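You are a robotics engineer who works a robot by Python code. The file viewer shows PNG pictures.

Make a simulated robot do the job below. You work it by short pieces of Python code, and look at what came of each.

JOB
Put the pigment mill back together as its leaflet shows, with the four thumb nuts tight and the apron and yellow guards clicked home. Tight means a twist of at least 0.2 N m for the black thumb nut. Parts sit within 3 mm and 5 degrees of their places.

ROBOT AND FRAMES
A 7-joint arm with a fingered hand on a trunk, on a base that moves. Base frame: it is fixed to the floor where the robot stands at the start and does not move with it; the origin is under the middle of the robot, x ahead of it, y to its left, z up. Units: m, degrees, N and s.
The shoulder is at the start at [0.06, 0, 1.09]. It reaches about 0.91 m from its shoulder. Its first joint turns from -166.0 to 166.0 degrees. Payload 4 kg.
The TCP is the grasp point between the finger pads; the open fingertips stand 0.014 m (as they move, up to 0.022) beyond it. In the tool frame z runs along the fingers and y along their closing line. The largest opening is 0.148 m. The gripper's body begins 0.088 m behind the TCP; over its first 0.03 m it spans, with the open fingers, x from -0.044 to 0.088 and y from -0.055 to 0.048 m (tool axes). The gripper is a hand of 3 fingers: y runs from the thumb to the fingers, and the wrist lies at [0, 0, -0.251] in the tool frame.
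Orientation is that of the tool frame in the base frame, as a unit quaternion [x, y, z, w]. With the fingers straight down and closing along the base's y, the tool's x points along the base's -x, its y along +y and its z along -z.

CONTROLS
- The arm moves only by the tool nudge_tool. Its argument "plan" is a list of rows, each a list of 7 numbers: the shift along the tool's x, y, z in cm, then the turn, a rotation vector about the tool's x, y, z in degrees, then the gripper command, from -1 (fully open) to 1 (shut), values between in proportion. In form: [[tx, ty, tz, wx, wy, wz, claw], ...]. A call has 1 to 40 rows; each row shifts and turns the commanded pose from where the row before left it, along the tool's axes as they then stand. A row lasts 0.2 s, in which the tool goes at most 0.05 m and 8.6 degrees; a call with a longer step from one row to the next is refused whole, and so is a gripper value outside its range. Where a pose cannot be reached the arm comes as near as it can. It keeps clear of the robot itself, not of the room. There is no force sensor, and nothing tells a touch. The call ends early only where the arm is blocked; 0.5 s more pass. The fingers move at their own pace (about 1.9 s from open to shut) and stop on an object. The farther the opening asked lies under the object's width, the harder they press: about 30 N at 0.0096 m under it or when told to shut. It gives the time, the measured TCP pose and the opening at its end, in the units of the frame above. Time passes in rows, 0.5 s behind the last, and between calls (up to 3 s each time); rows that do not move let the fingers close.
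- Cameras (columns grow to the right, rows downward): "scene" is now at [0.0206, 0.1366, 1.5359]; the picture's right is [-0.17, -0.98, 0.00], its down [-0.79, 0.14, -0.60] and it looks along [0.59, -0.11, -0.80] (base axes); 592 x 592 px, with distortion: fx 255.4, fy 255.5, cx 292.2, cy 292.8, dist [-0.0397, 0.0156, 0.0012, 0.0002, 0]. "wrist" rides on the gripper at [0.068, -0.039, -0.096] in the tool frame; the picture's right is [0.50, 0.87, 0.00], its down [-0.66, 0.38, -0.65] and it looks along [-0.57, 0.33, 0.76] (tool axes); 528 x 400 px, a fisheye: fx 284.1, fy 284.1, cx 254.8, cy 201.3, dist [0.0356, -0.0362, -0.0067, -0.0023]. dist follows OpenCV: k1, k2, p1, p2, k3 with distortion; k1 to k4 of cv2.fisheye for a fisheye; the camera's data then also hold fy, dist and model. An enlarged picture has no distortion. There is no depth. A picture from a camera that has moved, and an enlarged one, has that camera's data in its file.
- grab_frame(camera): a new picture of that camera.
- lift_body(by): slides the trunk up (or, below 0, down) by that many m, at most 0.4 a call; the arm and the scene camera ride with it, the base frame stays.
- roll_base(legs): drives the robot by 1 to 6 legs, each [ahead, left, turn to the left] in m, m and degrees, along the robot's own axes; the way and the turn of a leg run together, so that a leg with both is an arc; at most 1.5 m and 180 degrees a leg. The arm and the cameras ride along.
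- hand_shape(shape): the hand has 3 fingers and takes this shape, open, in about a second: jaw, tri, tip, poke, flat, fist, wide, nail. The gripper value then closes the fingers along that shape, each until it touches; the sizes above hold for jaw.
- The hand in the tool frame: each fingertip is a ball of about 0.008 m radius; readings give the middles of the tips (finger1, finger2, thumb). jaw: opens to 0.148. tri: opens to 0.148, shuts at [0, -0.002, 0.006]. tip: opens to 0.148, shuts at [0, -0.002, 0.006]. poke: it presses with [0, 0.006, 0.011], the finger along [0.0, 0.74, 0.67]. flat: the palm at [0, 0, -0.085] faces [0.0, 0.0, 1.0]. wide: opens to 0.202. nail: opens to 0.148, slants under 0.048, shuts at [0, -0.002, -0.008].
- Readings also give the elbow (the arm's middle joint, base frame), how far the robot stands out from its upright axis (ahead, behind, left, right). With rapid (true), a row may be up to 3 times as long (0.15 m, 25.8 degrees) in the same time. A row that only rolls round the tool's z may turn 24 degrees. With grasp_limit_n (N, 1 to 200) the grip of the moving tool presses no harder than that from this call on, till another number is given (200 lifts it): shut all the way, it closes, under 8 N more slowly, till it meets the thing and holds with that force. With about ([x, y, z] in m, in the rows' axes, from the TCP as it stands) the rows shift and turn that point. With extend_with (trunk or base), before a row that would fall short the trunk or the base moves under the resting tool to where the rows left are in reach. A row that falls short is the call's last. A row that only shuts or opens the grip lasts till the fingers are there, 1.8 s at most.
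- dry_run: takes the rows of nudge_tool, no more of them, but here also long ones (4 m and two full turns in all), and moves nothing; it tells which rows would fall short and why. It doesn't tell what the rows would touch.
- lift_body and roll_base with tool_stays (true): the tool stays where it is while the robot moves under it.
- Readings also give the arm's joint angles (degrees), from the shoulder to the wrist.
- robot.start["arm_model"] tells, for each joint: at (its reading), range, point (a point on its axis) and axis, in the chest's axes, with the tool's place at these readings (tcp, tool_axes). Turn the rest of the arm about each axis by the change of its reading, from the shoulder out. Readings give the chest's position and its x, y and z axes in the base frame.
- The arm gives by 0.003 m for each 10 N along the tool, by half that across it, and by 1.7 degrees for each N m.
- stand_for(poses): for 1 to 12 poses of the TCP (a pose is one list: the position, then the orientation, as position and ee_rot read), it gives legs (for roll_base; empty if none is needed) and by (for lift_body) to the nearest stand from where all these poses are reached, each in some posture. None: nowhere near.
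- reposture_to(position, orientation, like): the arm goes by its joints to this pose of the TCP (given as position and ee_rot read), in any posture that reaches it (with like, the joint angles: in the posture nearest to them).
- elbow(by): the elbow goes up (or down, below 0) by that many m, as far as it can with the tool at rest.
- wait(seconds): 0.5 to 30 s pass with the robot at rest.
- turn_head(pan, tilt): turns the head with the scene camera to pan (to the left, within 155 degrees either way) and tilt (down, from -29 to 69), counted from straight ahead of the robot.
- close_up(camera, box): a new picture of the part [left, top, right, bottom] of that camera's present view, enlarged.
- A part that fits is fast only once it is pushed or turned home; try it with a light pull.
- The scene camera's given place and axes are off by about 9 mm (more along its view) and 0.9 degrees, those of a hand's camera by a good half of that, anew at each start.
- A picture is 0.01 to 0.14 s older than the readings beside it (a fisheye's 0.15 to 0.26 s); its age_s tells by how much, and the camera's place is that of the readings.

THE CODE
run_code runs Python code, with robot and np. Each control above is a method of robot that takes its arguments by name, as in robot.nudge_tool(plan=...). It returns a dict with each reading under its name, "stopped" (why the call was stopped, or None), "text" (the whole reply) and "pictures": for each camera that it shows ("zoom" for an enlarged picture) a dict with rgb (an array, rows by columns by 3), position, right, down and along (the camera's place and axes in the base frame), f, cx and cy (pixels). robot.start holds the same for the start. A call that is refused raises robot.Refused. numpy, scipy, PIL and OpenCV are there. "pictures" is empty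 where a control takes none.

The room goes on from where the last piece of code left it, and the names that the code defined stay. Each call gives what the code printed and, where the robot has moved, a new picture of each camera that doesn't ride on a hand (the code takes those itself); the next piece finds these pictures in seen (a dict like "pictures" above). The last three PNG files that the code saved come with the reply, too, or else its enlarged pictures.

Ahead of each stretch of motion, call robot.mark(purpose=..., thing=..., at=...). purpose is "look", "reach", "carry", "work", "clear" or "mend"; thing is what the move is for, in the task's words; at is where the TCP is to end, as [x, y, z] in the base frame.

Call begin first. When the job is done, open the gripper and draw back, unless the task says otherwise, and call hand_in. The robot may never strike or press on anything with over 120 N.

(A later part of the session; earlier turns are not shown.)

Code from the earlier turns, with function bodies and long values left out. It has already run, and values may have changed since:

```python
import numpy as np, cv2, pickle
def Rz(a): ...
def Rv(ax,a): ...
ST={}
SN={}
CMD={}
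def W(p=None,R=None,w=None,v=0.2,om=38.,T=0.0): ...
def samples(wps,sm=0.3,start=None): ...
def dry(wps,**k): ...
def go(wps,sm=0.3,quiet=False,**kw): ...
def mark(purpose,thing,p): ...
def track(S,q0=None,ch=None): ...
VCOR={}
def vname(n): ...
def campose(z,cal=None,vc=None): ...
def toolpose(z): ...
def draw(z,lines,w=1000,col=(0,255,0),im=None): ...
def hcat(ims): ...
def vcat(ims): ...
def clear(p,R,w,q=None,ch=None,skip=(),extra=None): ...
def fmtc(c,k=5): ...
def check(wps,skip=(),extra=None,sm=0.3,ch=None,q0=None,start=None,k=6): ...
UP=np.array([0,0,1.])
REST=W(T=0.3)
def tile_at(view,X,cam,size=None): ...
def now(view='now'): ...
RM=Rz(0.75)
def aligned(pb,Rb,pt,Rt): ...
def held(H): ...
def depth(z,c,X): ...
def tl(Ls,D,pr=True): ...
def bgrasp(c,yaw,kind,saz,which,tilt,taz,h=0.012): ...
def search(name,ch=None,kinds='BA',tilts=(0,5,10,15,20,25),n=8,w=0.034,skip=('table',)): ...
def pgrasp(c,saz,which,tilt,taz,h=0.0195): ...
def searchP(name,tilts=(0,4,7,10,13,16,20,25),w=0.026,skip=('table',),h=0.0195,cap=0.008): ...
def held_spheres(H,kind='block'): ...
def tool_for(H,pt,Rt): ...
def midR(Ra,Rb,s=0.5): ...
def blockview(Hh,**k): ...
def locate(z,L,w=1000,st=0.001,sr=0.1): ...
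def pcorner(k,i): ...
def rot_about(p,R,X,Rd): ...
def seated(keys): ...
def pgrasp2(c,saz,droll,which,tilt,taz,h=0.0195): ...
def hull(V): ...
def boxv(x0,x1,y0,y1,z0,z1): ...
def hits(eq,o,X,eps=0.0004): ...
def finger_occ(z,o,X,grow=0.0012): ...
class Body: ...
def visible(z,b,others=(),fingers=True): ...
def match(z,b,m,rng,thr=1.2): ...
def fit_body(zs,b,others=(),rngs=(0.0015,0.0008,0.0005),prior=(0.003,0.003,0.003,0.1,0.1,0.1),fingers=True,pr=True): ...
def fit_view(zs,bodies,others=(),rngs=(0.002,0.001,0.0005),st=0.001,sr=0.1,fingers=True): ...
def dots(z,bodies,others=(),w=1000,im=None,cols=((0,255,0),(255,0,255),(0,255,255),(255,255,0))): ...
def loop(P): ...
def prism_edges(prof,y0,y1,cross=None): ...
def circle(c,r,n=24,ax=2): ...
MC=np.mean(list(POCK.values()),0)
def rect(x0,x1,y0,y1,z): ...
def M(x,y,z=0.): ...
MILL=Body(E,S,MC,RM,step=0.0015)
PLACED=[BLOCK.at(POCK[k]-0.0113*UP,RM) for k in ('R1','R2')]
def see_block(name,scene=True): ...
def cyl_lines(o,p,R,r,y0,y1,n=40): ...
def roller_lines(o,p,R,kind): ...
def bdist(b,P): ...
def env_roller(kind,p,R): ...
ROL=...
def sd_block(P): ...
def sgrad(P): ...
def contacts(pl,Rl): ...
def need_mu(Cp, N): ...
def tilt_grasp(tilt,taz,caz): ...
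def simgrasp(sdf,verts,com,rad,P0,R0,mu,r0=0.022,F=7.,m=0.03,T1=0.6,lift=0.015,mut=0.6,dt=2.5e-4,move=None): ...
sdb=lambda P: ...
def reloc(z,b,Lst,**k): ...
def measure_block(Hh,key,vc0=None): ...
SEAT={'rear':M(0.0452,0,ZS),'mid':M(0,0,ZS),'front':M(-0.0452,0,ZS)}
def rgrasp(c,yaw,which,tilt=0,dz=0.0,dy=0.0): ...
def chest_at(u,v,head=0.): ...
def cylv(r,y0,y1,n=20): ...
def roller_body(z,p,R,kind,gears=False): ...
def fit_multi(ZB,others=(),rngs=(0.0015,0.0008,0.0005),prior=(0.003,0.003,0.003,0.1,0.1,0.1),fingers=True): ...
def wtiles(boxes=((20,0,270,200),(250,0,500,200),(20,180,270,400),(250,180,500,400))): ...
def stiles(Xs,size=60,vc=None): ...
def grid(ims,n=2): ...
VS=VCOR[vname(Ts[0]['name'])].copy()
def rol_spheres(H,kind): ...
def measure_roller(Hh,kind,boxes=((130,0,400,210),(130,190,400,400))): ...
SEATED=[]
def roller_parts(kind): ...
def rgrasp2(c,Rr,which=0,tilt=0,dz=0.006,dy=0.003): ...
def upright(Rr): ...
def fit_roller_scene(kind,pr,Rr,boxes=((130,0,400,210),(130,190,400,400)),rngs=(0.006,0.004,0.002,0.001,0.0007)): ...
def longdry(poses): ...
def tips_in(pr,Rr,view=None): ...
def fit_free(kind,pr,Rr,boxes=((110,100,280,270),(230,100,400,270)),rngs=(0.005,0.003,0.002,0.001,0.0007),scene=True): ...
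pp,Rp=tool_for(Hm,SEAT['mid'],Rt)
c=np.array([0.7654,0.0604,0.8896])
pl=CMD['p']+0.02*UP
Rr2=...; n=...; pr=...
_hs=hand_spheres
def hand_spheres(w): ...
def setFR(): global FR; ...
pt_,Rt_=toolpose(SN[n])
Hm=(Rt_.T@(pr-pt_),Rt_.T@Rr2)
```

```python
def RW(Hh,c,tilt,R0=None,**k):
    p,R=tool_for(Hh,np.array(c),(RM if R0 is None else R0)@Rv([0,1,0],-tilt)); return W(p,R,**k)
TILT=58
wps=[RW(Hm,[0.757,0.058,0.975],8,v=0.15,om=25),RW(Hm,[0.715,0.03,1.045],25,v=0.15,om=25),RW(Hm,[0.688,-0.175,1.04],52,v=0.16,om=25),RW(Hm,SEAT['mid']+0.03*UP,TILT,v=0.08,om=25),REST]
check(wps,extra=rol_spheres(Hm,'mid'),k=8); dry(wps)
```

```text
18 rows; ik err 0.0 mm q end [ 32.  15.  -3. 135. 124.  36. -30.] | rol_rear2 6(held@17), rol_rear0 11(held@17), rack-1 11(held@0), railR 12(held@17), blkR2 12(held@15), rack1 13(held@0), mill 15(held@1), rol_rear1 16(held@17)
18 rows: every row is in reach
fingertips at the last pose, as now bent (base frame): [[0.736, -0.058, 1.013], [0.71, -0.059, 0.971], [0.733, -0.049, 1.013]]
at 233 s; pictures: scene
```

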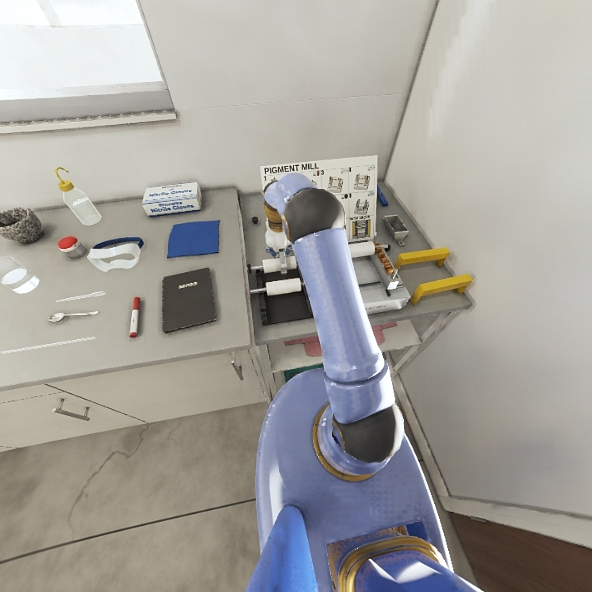

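```python
wps=[RW(Hm,[0.757,0.058,0.975],8,v=0.14,om=22),RW(Hm,[0.715,0.03,1.048],25,v=0.14,om=22),RW(Hm,[0.686,-0.175,1.045],52,v=0.15,om=22),RW(Hm,SEAT['mid']+[-0.002,0,0.034],TILT,v=0.08,om=22),REST]
mark('carry','middle roller',tool_for(Hm,SEAT['mid'],RM@Rv([0,1,0],-TILT))[0])
go(wps); print(ST['fingertips'])
pr,Rr2=held(Hm); Rr2=upright(Rr2)
pr,Rr2,Tw,Ts=fit_roller_scene('mid',pr,Rr2,boxes=((20,20,280,280),(230,20,490,280)))
tips_in(pr,Rr2,vname(Tw[0]['name']))
```

```text
err mm [-0.617  -0.4494  0.1638] deg [-0.1485  0.0109  0.1093]
t 237.2 stopped None p [ 0.7011 -0.1988  1.0178] z [ 0.8483  0.0019 -0.5296] y [-0.26   -0.8697 -0.4196] w 0.0185 jaw
  q [29.8, 14.2, -5.5, 134.6, 122.8, 36.7, -28.4] elbow [ 0.3287 -0.0797  1.4061] tips [[0.0033, 0.004, 0.0045], [-0.0408, 0.0229, 0.0054], [-0.0002, -0.0041, 0.0041]]
[[0.0033, 0.004, 0.0045], [-0.0408, 0.0229, 0.0054], [-0.0002, -0.0041, 0.0041]]
exact-cmd mm [ 1.36  0.22 -0.15] deg [-0.05  0.    0.17]
view w78 n 137 shift mm [-0.19  0.93  1.19] deg [-0.01  0.03  0.02] cost 0.26
fit: n [28, 19, 285, 9] moved mm [-0.61 -0.6   1.02] deg [ 1.75 -0.   -0.5 ] sd [0.06 0.1  0.13] [0.16 0.06 0.12] cost 0.62
fit: n [25, 19, 281, 9] moved mm [-0.05 -0.06  0.09] deg [ 0.08 -0.    0.11] sd [0.07 0.11 0.13] [0.16 0.06 0.13] cost 0.48
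shaft at left / middle / right [array([-2.2, 74.5, 37.5]), array([-2.7, -0.6, 35.1]), array([ -3.2, -75.8,  32.7])]
tips in roller frame mm [[21.4, -10.8, 16.6], [-3.1, -6.6, -24.5], [21.6, -2.0, 17.3]] dist [27.1 24.7 27.7] angle [ 38. -83.  39.]
at 237 s; pictures: scene, a.png, b.png
```

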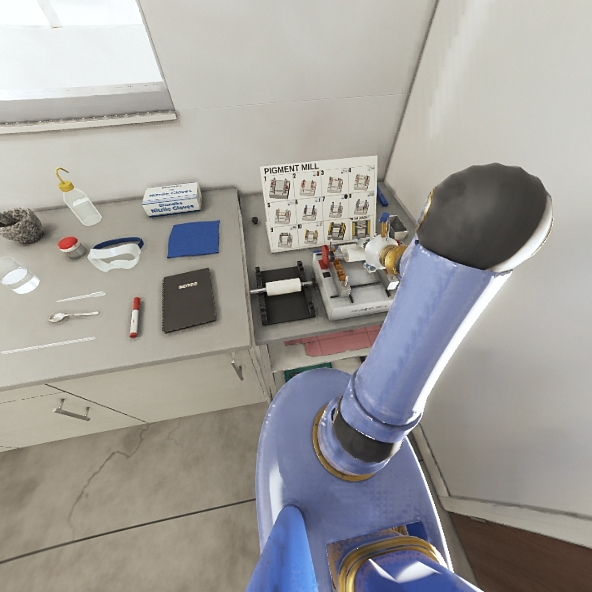

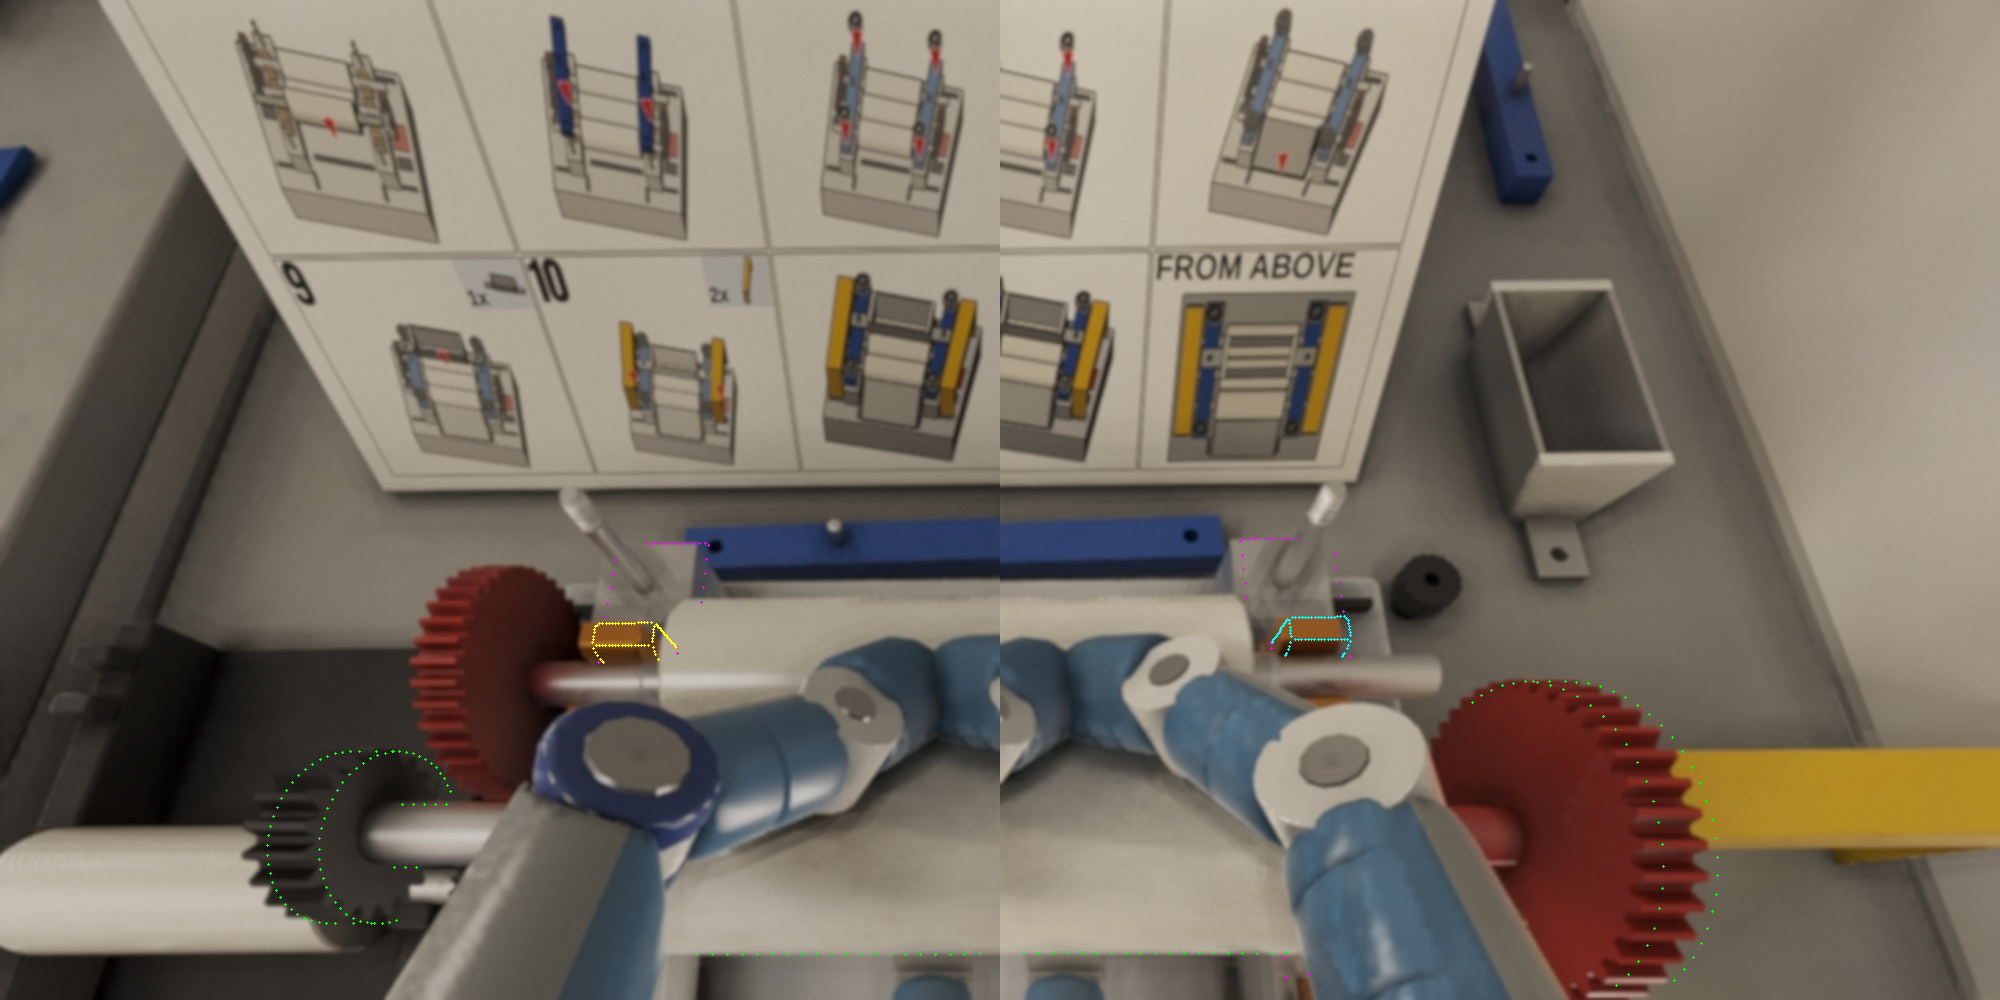

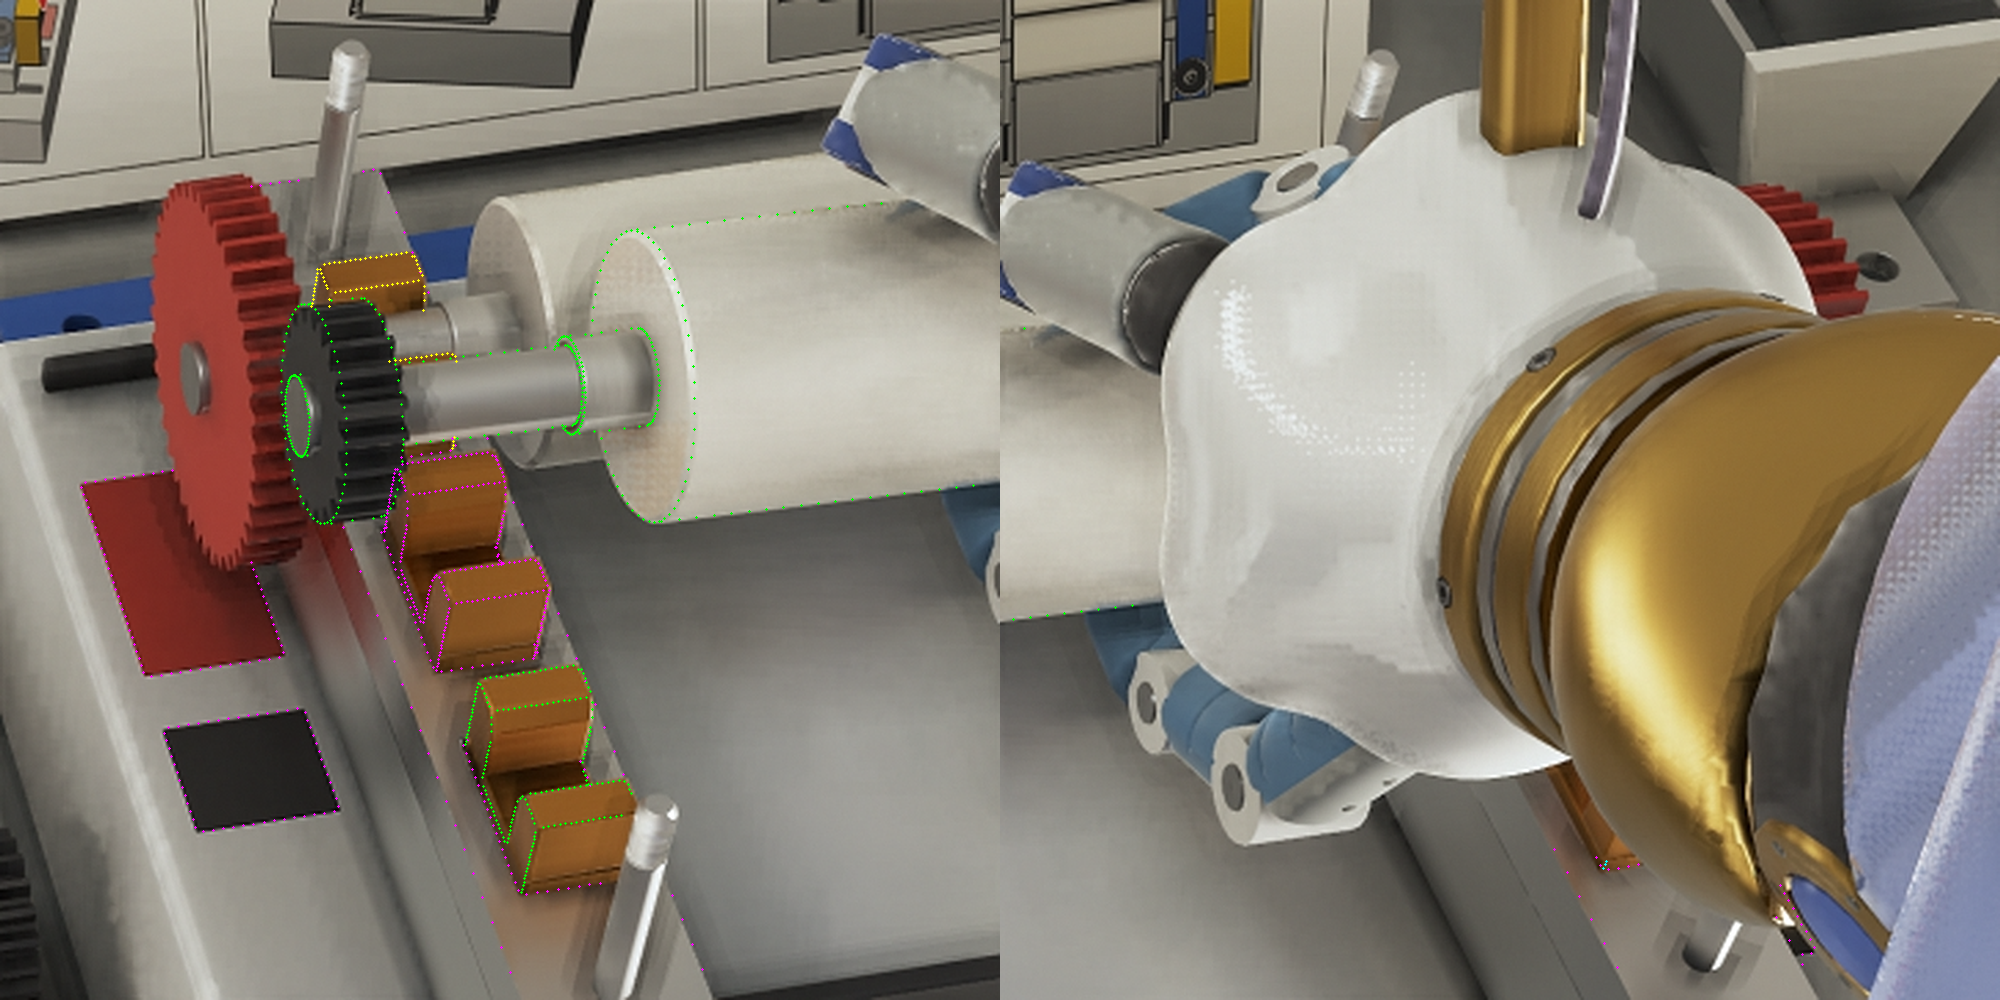

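```python
n=vname(Tw[0]['name'])
zA=tile_at(n,pr+0.098*Rr2[:,1],'wrist',110); zB=tile_at(n,pr-0.098*Rr2[:,1],'wrist',130)
zC=tile_at(n,SEAT['rear']+0.085*RM[:,1],'wrist',110); zD=tile_at(n,SEAT['rear']-0.085*RM[:,1],'wrist',110)
def rl(z,p,R,kind):
    L=roller_lines(campose(z)[0],p,R,kind)
    for y in (0.097,-0.097): L.append(p+circle([0,y,0],0.006,ax=1)@R.T)
    return L
grid([draw(z,rl(z,pr,Rr2,'mid'),800) for z in (zA,zB)]+[draw(z,rl(z,*ROL['rear'],'rear')+[l for b in PLACED for l in b.lines()],800) for z in (zC,zD)]).save('a.png')
print(campose(zA)[0]-MC, VCOR[n])
```

```text
[-0.0226 -0.0083  0.172 ] [-0.0008  0.0019  0.0012 -0.0002  0.0005  0.0004]
at 237 s; pictures: a.png
```

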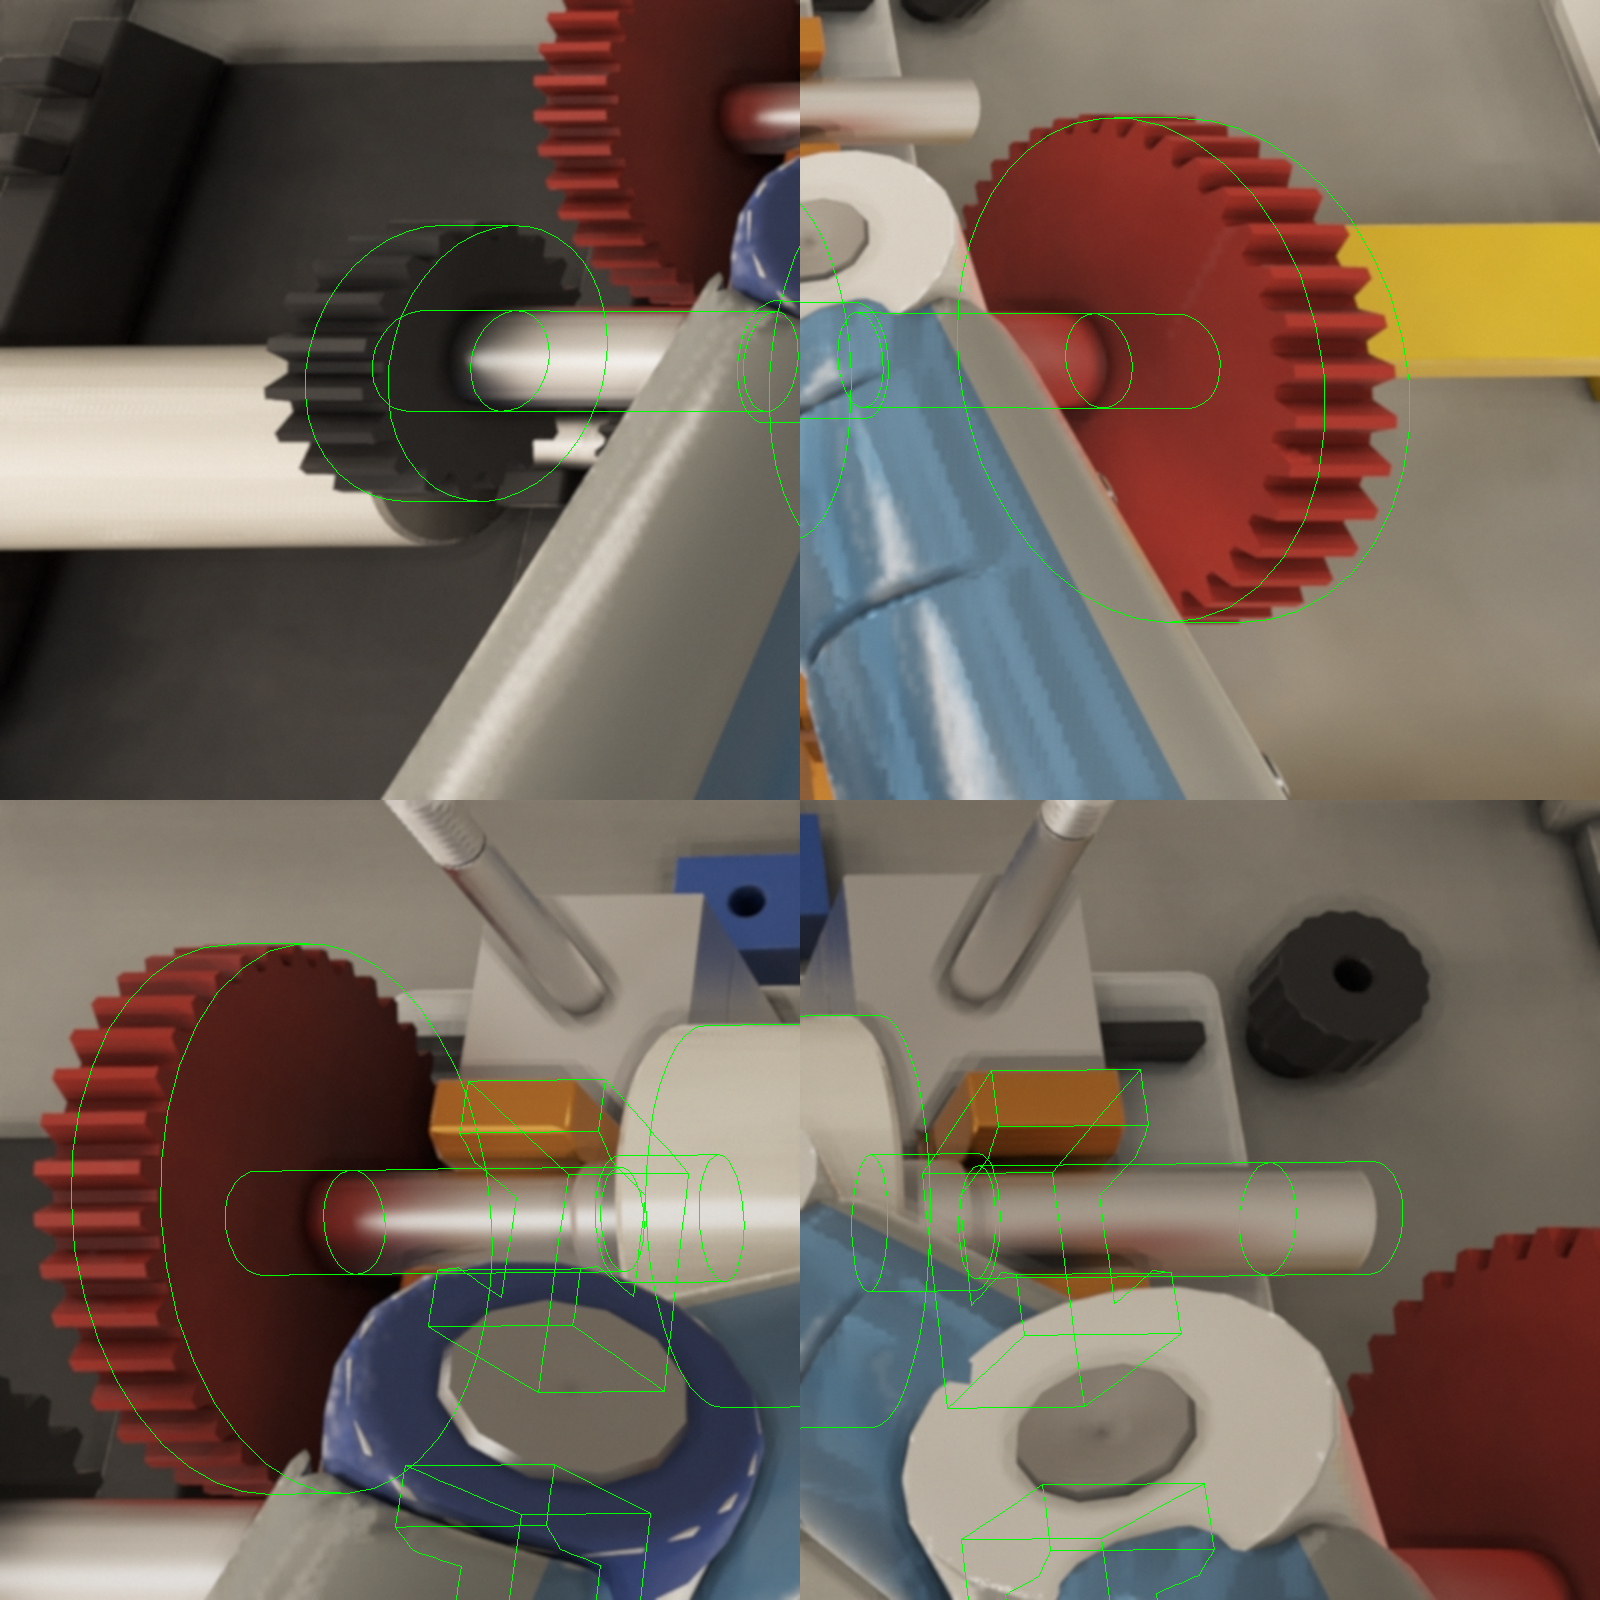

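```python
def fit_roller_scene(kind,pr,Rr,boxes=((20,20,280,280),(230,20,490,280)),rngs=(0.006,0.004,0.002,0.001,0.0007),v0=(-0.0008,-0.001,0.001)):
    Tw=wtiles(boxes); n=vname(Tw[0]['name']); p_,R_=now(n); VCOR[n]=np.r_[v0,0,0,0]
    Ts=stiles([SEAT[kind]+[0,0.07,0.01],SEAT[kind]+[0,-0.07,0.01]],50,VS); oth=[roller_body(Tw[0],*ROL[k],k) for k in SEATED]
    fit_view(Tw,[MILL]+PLACED+oth,[roller_body(Tw[0],pr,Rr,kind)],rngs=(0.002,0.001,0.0005),st=0.002)
    for rg in (rngs[:2],rngs[2:]):
        pr,Rr=fit_multi([(z,roller_body(z,pr,Rr,kind)) for z in Tw+Ts],[MILL]+PLACED+oth,prior=(0.005,0.005,0.005,0.1,0.001,0.1),rngs=rg); Rr=upright(Rr)
    print('shaft at left / middle / right',[(1000*RM.T@(pr+y*Rr[:,1]-SEAT[kind])).round(1) for y in (0.0752,0,-0.0752)])
    vcat([hcat([dots(z,[roller_body(z,pr,Rr,kind,True),MILL]+PLACED+oth,w=800) for z in T]) for T in (Tw,Ts)]).save('a.png')
    return pr,Rr,Tw,Ts
pr,Rr2,Tw,Ts=fit_roller_scene('mid',pr,Rr2)
```

```text
exact-cmd mm [ 1.36  0.22 -0.15] deg [-0.05  0.    0.17]
view w79 n 343 shift mm [ 0.53 -0.3  -0.57] deg [-0.08  0.03  0.03] cost 0.32
fit: n [30, 19, 285, 9] moved mm [ 0.55 -0.12 -0.65] deg [-0.07 -0.   -0.1 ] sd [0.06 0.1  0.13] [0.15 0.06 0.12] cost 0.6
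fit: n [27, 19, 280, 9] moved mm [-0.03 -0.06  0.04] deg [ 0.03 -0.    0.04] sd [0.07 0.1  0.13] [0.15 0.06 0.12] cost 0.53
shaft at left / middle / right [array([-1.6, 74.3, 36.9]), array([-2.2, -0.8, 34.5]), array([ -2.7, -76. ,  32.1])]
at 237 s; pictures: a.png
```

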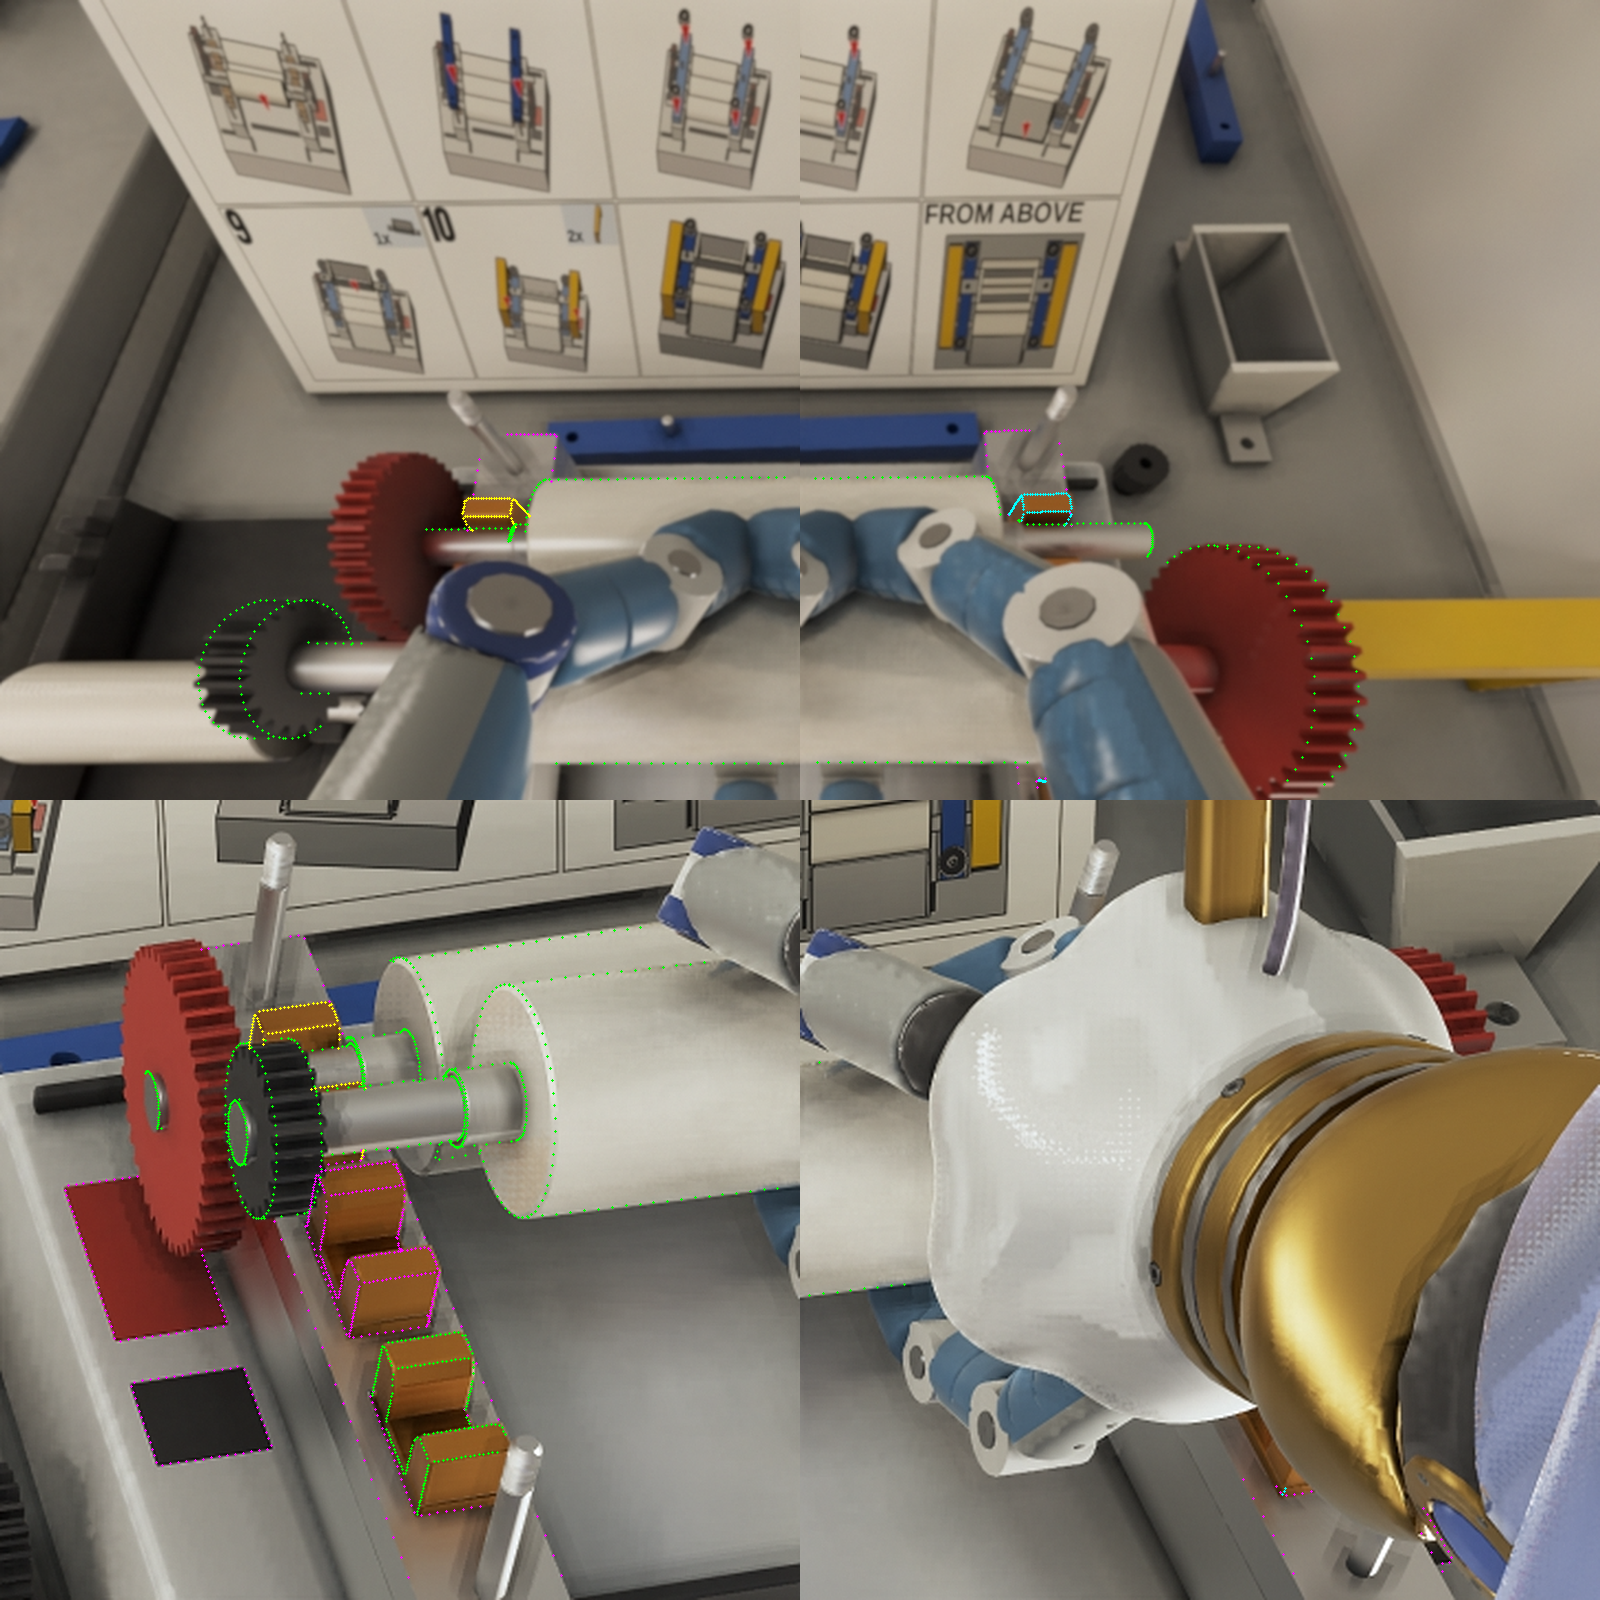

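```python
p,R=aligned(pr,Rr2,SEAT['mid']+RM@[-0.0003,0,0],RM)
go([W(p+0.024*UP,R,v=0.03),W(p+0.009*UP,v=0.025),REST],quiet=True); print(ST['fingertips'])
pr,Rr2,Tw,Ts=fit_roller_scene('mid',SEAT['mid']+0.009*UP,RM,rngs=(0.004,0.003,0.002,0.001,0.0007))
tips_in(pr,Rr2,vname(Tw[0]['name']))
```

```text
err mm [ 0.3557  0.106  -1.8838] deg [-0.0704  0.055  -0.2365]
[[0.0033, 0.004, 0.0045], [-0.0408, 0.0229, 0.0054], [-0.0002, -0.0041, 0.0041]]
exact-cmd mm [ 0.33 -0.45  0.74] deg [-0.13  0.06 -0.32]
view w80 n 518 shift mm [ 1.09  0.81 -1.83] deg [-0.14  0.02 -0.01] cost 0.38
fit: n [32, 20, 283, 4] moved mm [-0.76  1.18  0.54] deg [ 0.25 -0.   -0.52] sd [0.06 0.08 0.14] [0.15 0.06 0.1 ] cost 0.55
fit: n [28, 20, 274, 4] moved mm [-0.01 -0.08  0.06] deg [ 0.06 -0.    0.07] sd [0.06 0.08 0.14] [0.14 0.06 0.1 ] cost 0.45
shaft at left / middle / right [array([-0.2, 76.3, 10. ]), array([-0.8,  1.1,  9.6]), array([ -1.4, -74.1,   9.2])]
tips in roller frame mm [[21.4, -14.3, 15.6], [-3.1, -10.4, -25.5], [21.6, -5.5, 16.3]] dist [26.5 25.6 27.1] angle [ 36. -83.  37.]
at 239 s; pictures: scene, a.png
```

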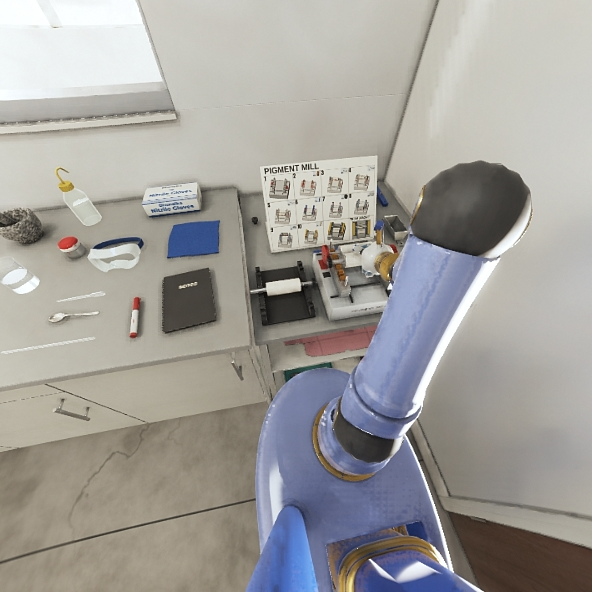

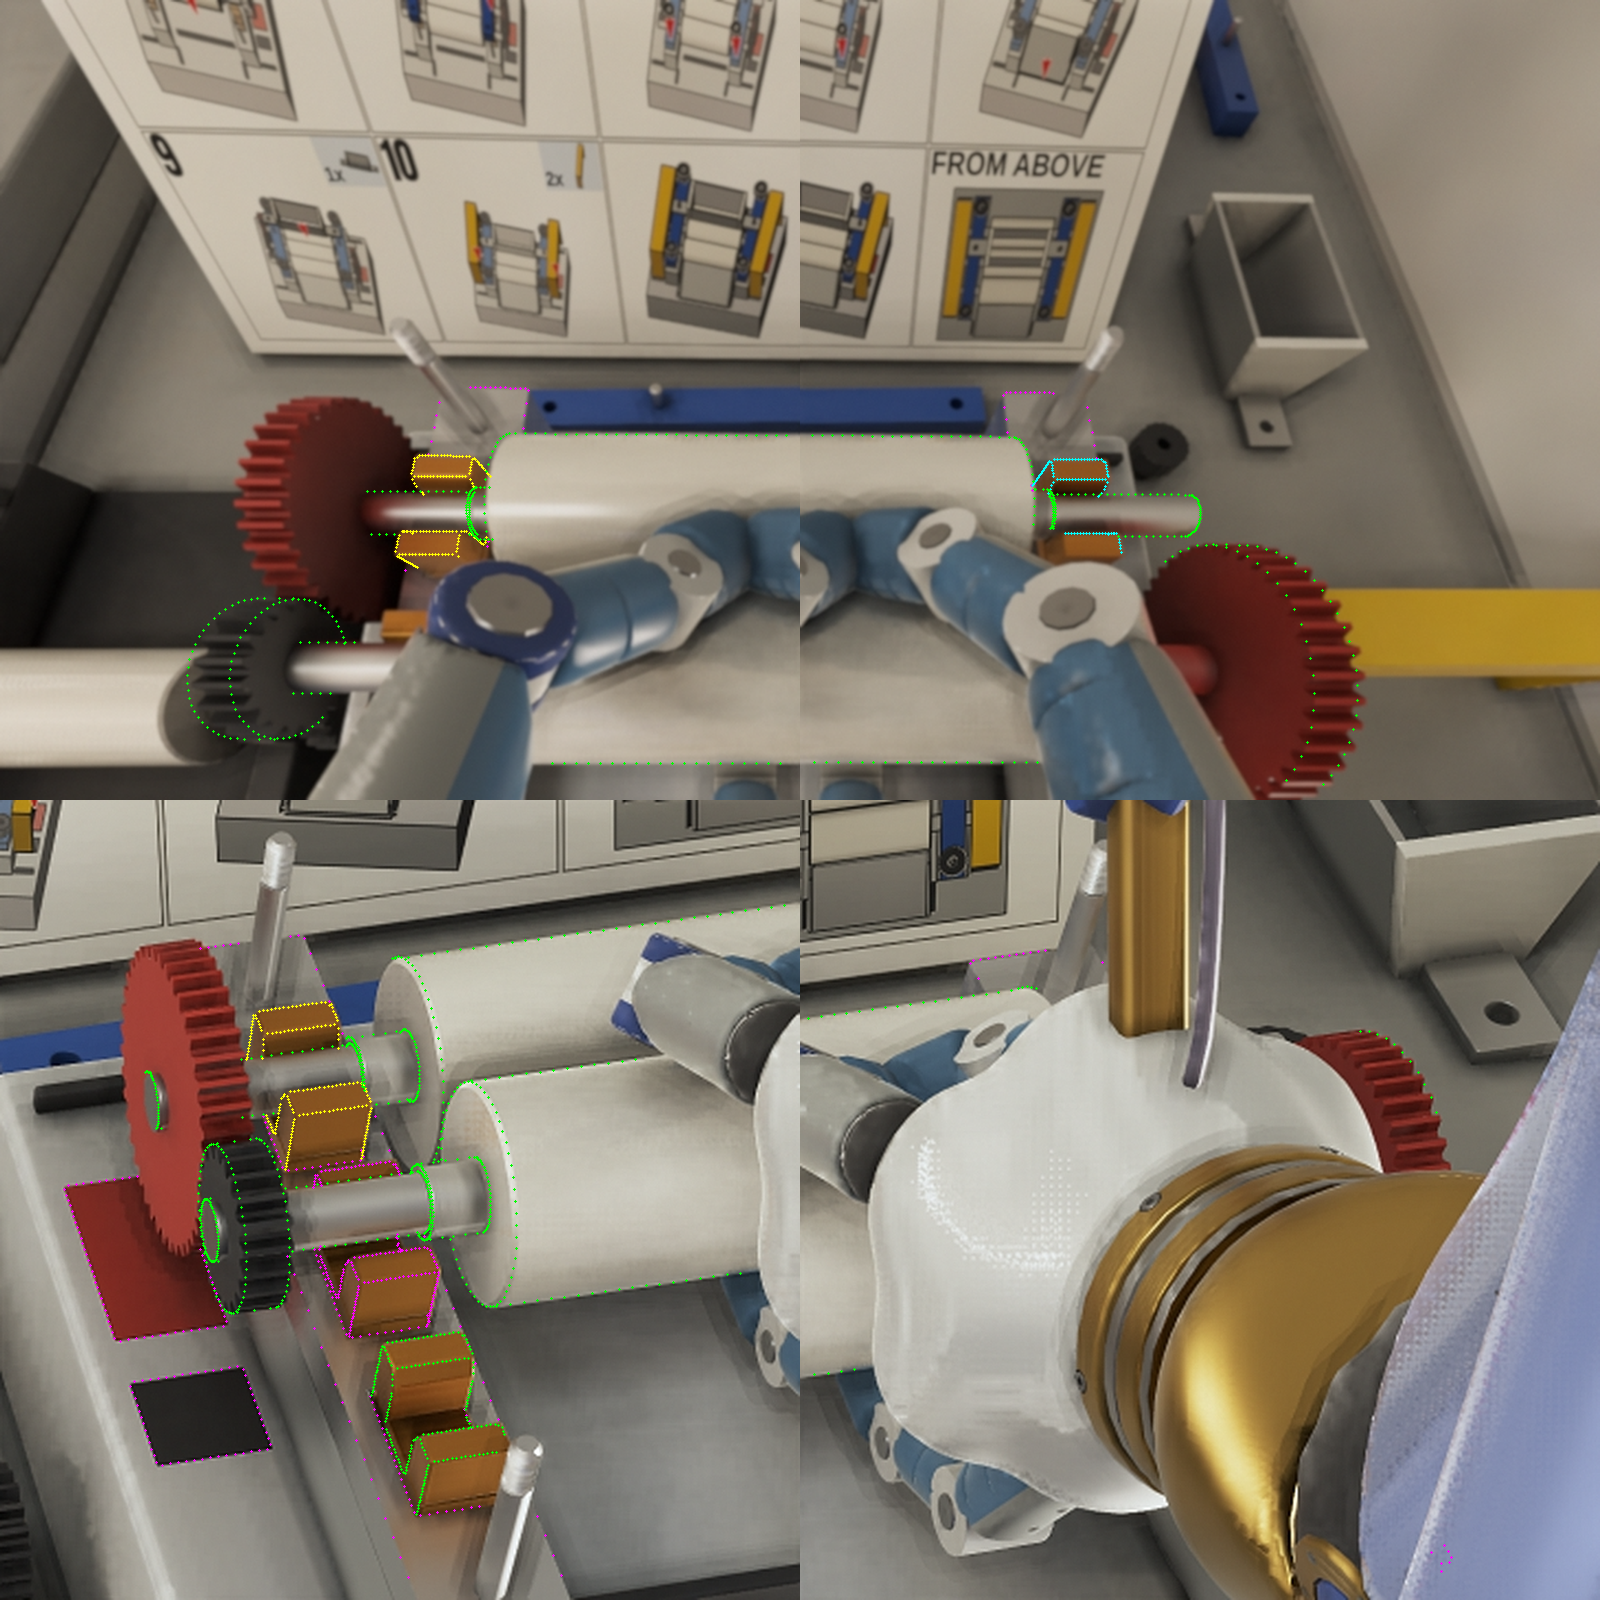

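```python
p=CMD['p']+RM@[0.0006,-0.0005,-0.008]
go([W(p,v=0.015),REST],quiet=True); print(ST['fingertips'])
pr,Rr2,Tw,Ts=fit_roller_scene('mid',SEAT['mid']+0.0015*UP,RM,rngs=(0.003,0.002,0.001,0.0007,0.0005))
tips_in(pr,Rr2,vname(Tw[0]['name']))
```

```text
err mm [-0.7624  0.0899  0.1162] deg [-0.1255  0.0474 -0.1374]
[[0.0033, 0.004, 0.0045], [-0.0408, 0.0229, 0.0054], [-0.0002, -0.0041, 0.0041]]
exact-cmd mm [-1.05 -0.41  0.69] deg [-0.07  0.13 -0.17]
view w81 n 580 shift mm [ 1.57  1.26 -0.94] deg [-0.16 -0.05 -0.02] cost 0.4
fit: n [29, 19, 256, 3] moved mm [-1.06 -0.1   0.71] deg [ 0.15  0.   -0.42] sd [0.07 0.08 0.16] [0.16 0.06 0.1 ] cost 0.53
fit: n [26, 19, 237, 3] moved mm [-0.02 -0.06  0.08] deg [ 0.05 -0.    0.1 ] sd [0.07 0.09 0.16] [0.16 0.06 0.11] cost 0.46
shaft at left / middle / right [array([-0.7, 75.1,  2.6]), array([-1.1, -0.1,  2.3]), array([ -1.5, -75.3,   2. ])]
tips in roller frame mm [[21.4, -13.1, 15.7], [-3.1, -9.1, -25.3], [21.6, -4.3, 16.4]] dist [26.6 25.5 27.2] angle [ 36. -83.  37.]
at 240 s; pictures: scene, a.png
```

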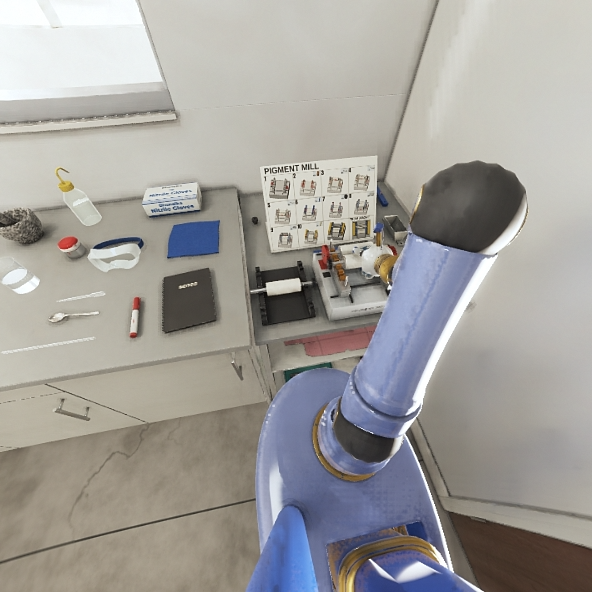

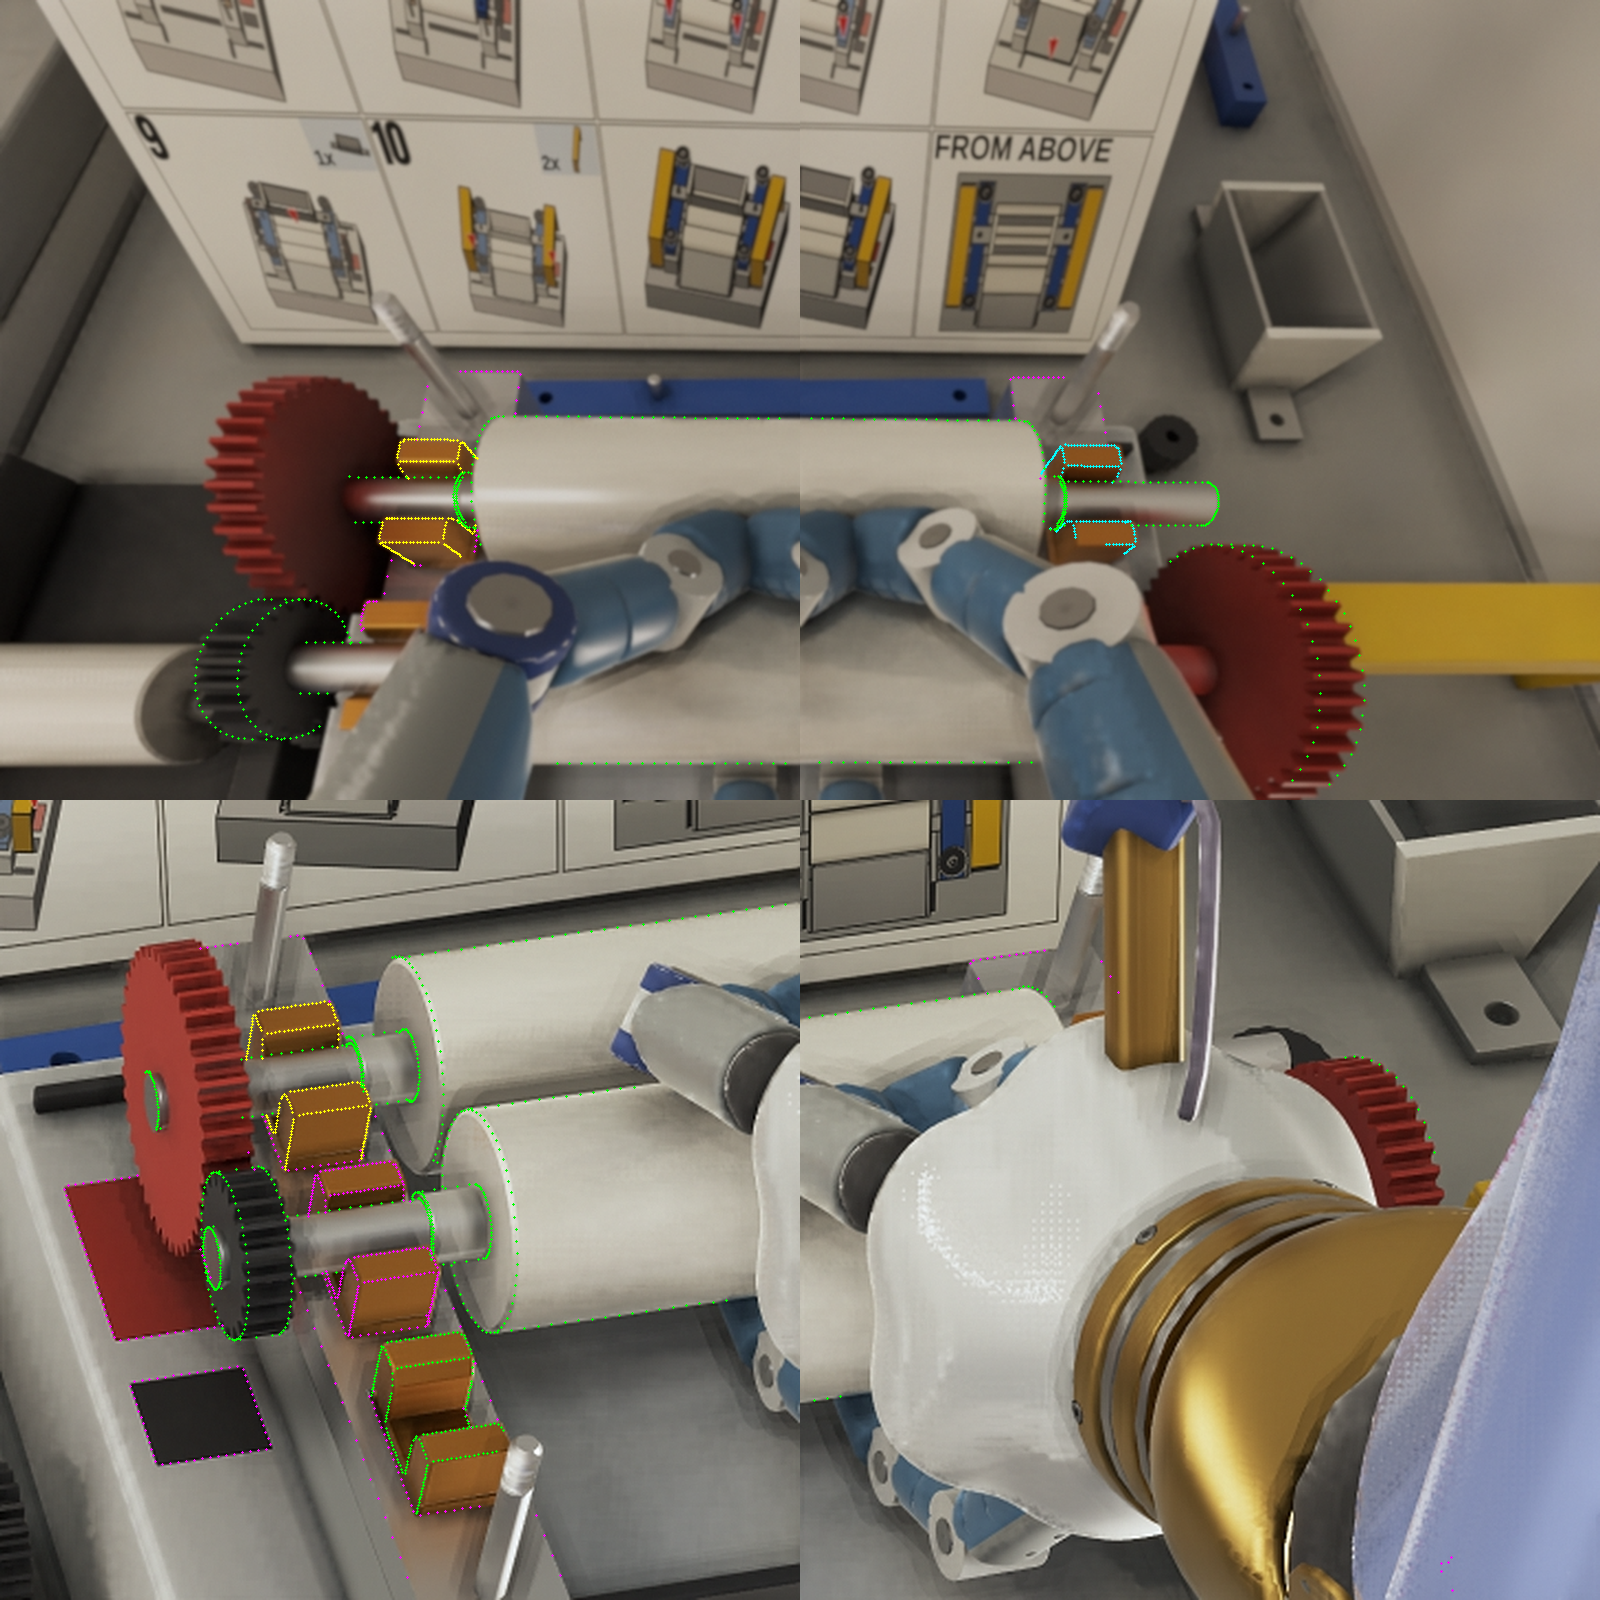

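```python
ROL['mid']=(SEAT['mid'].copy(),RM); env_roller('mid',*ROL['mid'])
p0,R0=CMD['p'].copy(),CMD['R'].copy()
pw=p0-0.045*R0[:,2]-0.003*UP
cF,RF=ROL['front']; _,RgF=rgrasp2(cF,RF,2); pgF=cF+RF@np.array([0.0195,-0.003,0]); pgF[2]=0.8884
wps=[W(p0-0.015*R0[:,2]-0.001*UP,v=0.05),W(pw,v=0.1),W(np.array([0.665,-0.19,1.05]),midR(R0,RgF,0.35),0.092,om=30),W(np.array([0.695,0.02,1.035]),midR(R0,RgF,0.95),om=30),W(pgF+0.045*UP,RgF,0.092,v=0.13),REST]
check(wps,start=(p0,R0,0.098),k=8)
```

```text
20 rows; ik err 0.0 mm q end [ -5.  31.   5.  98.  -3.  51. 131.] | rol_mid0 3(f2@1), mill 5(f2@0), rol_rear0 9(th@0), rol_mid1 18(f2@1), studL3 20(f2@9), rol_front0 21(f2@19), rol_rear1 24(th@0), blkR1 29(f1@0)
at 240 s; pictures: none, as the robot has not moved
```

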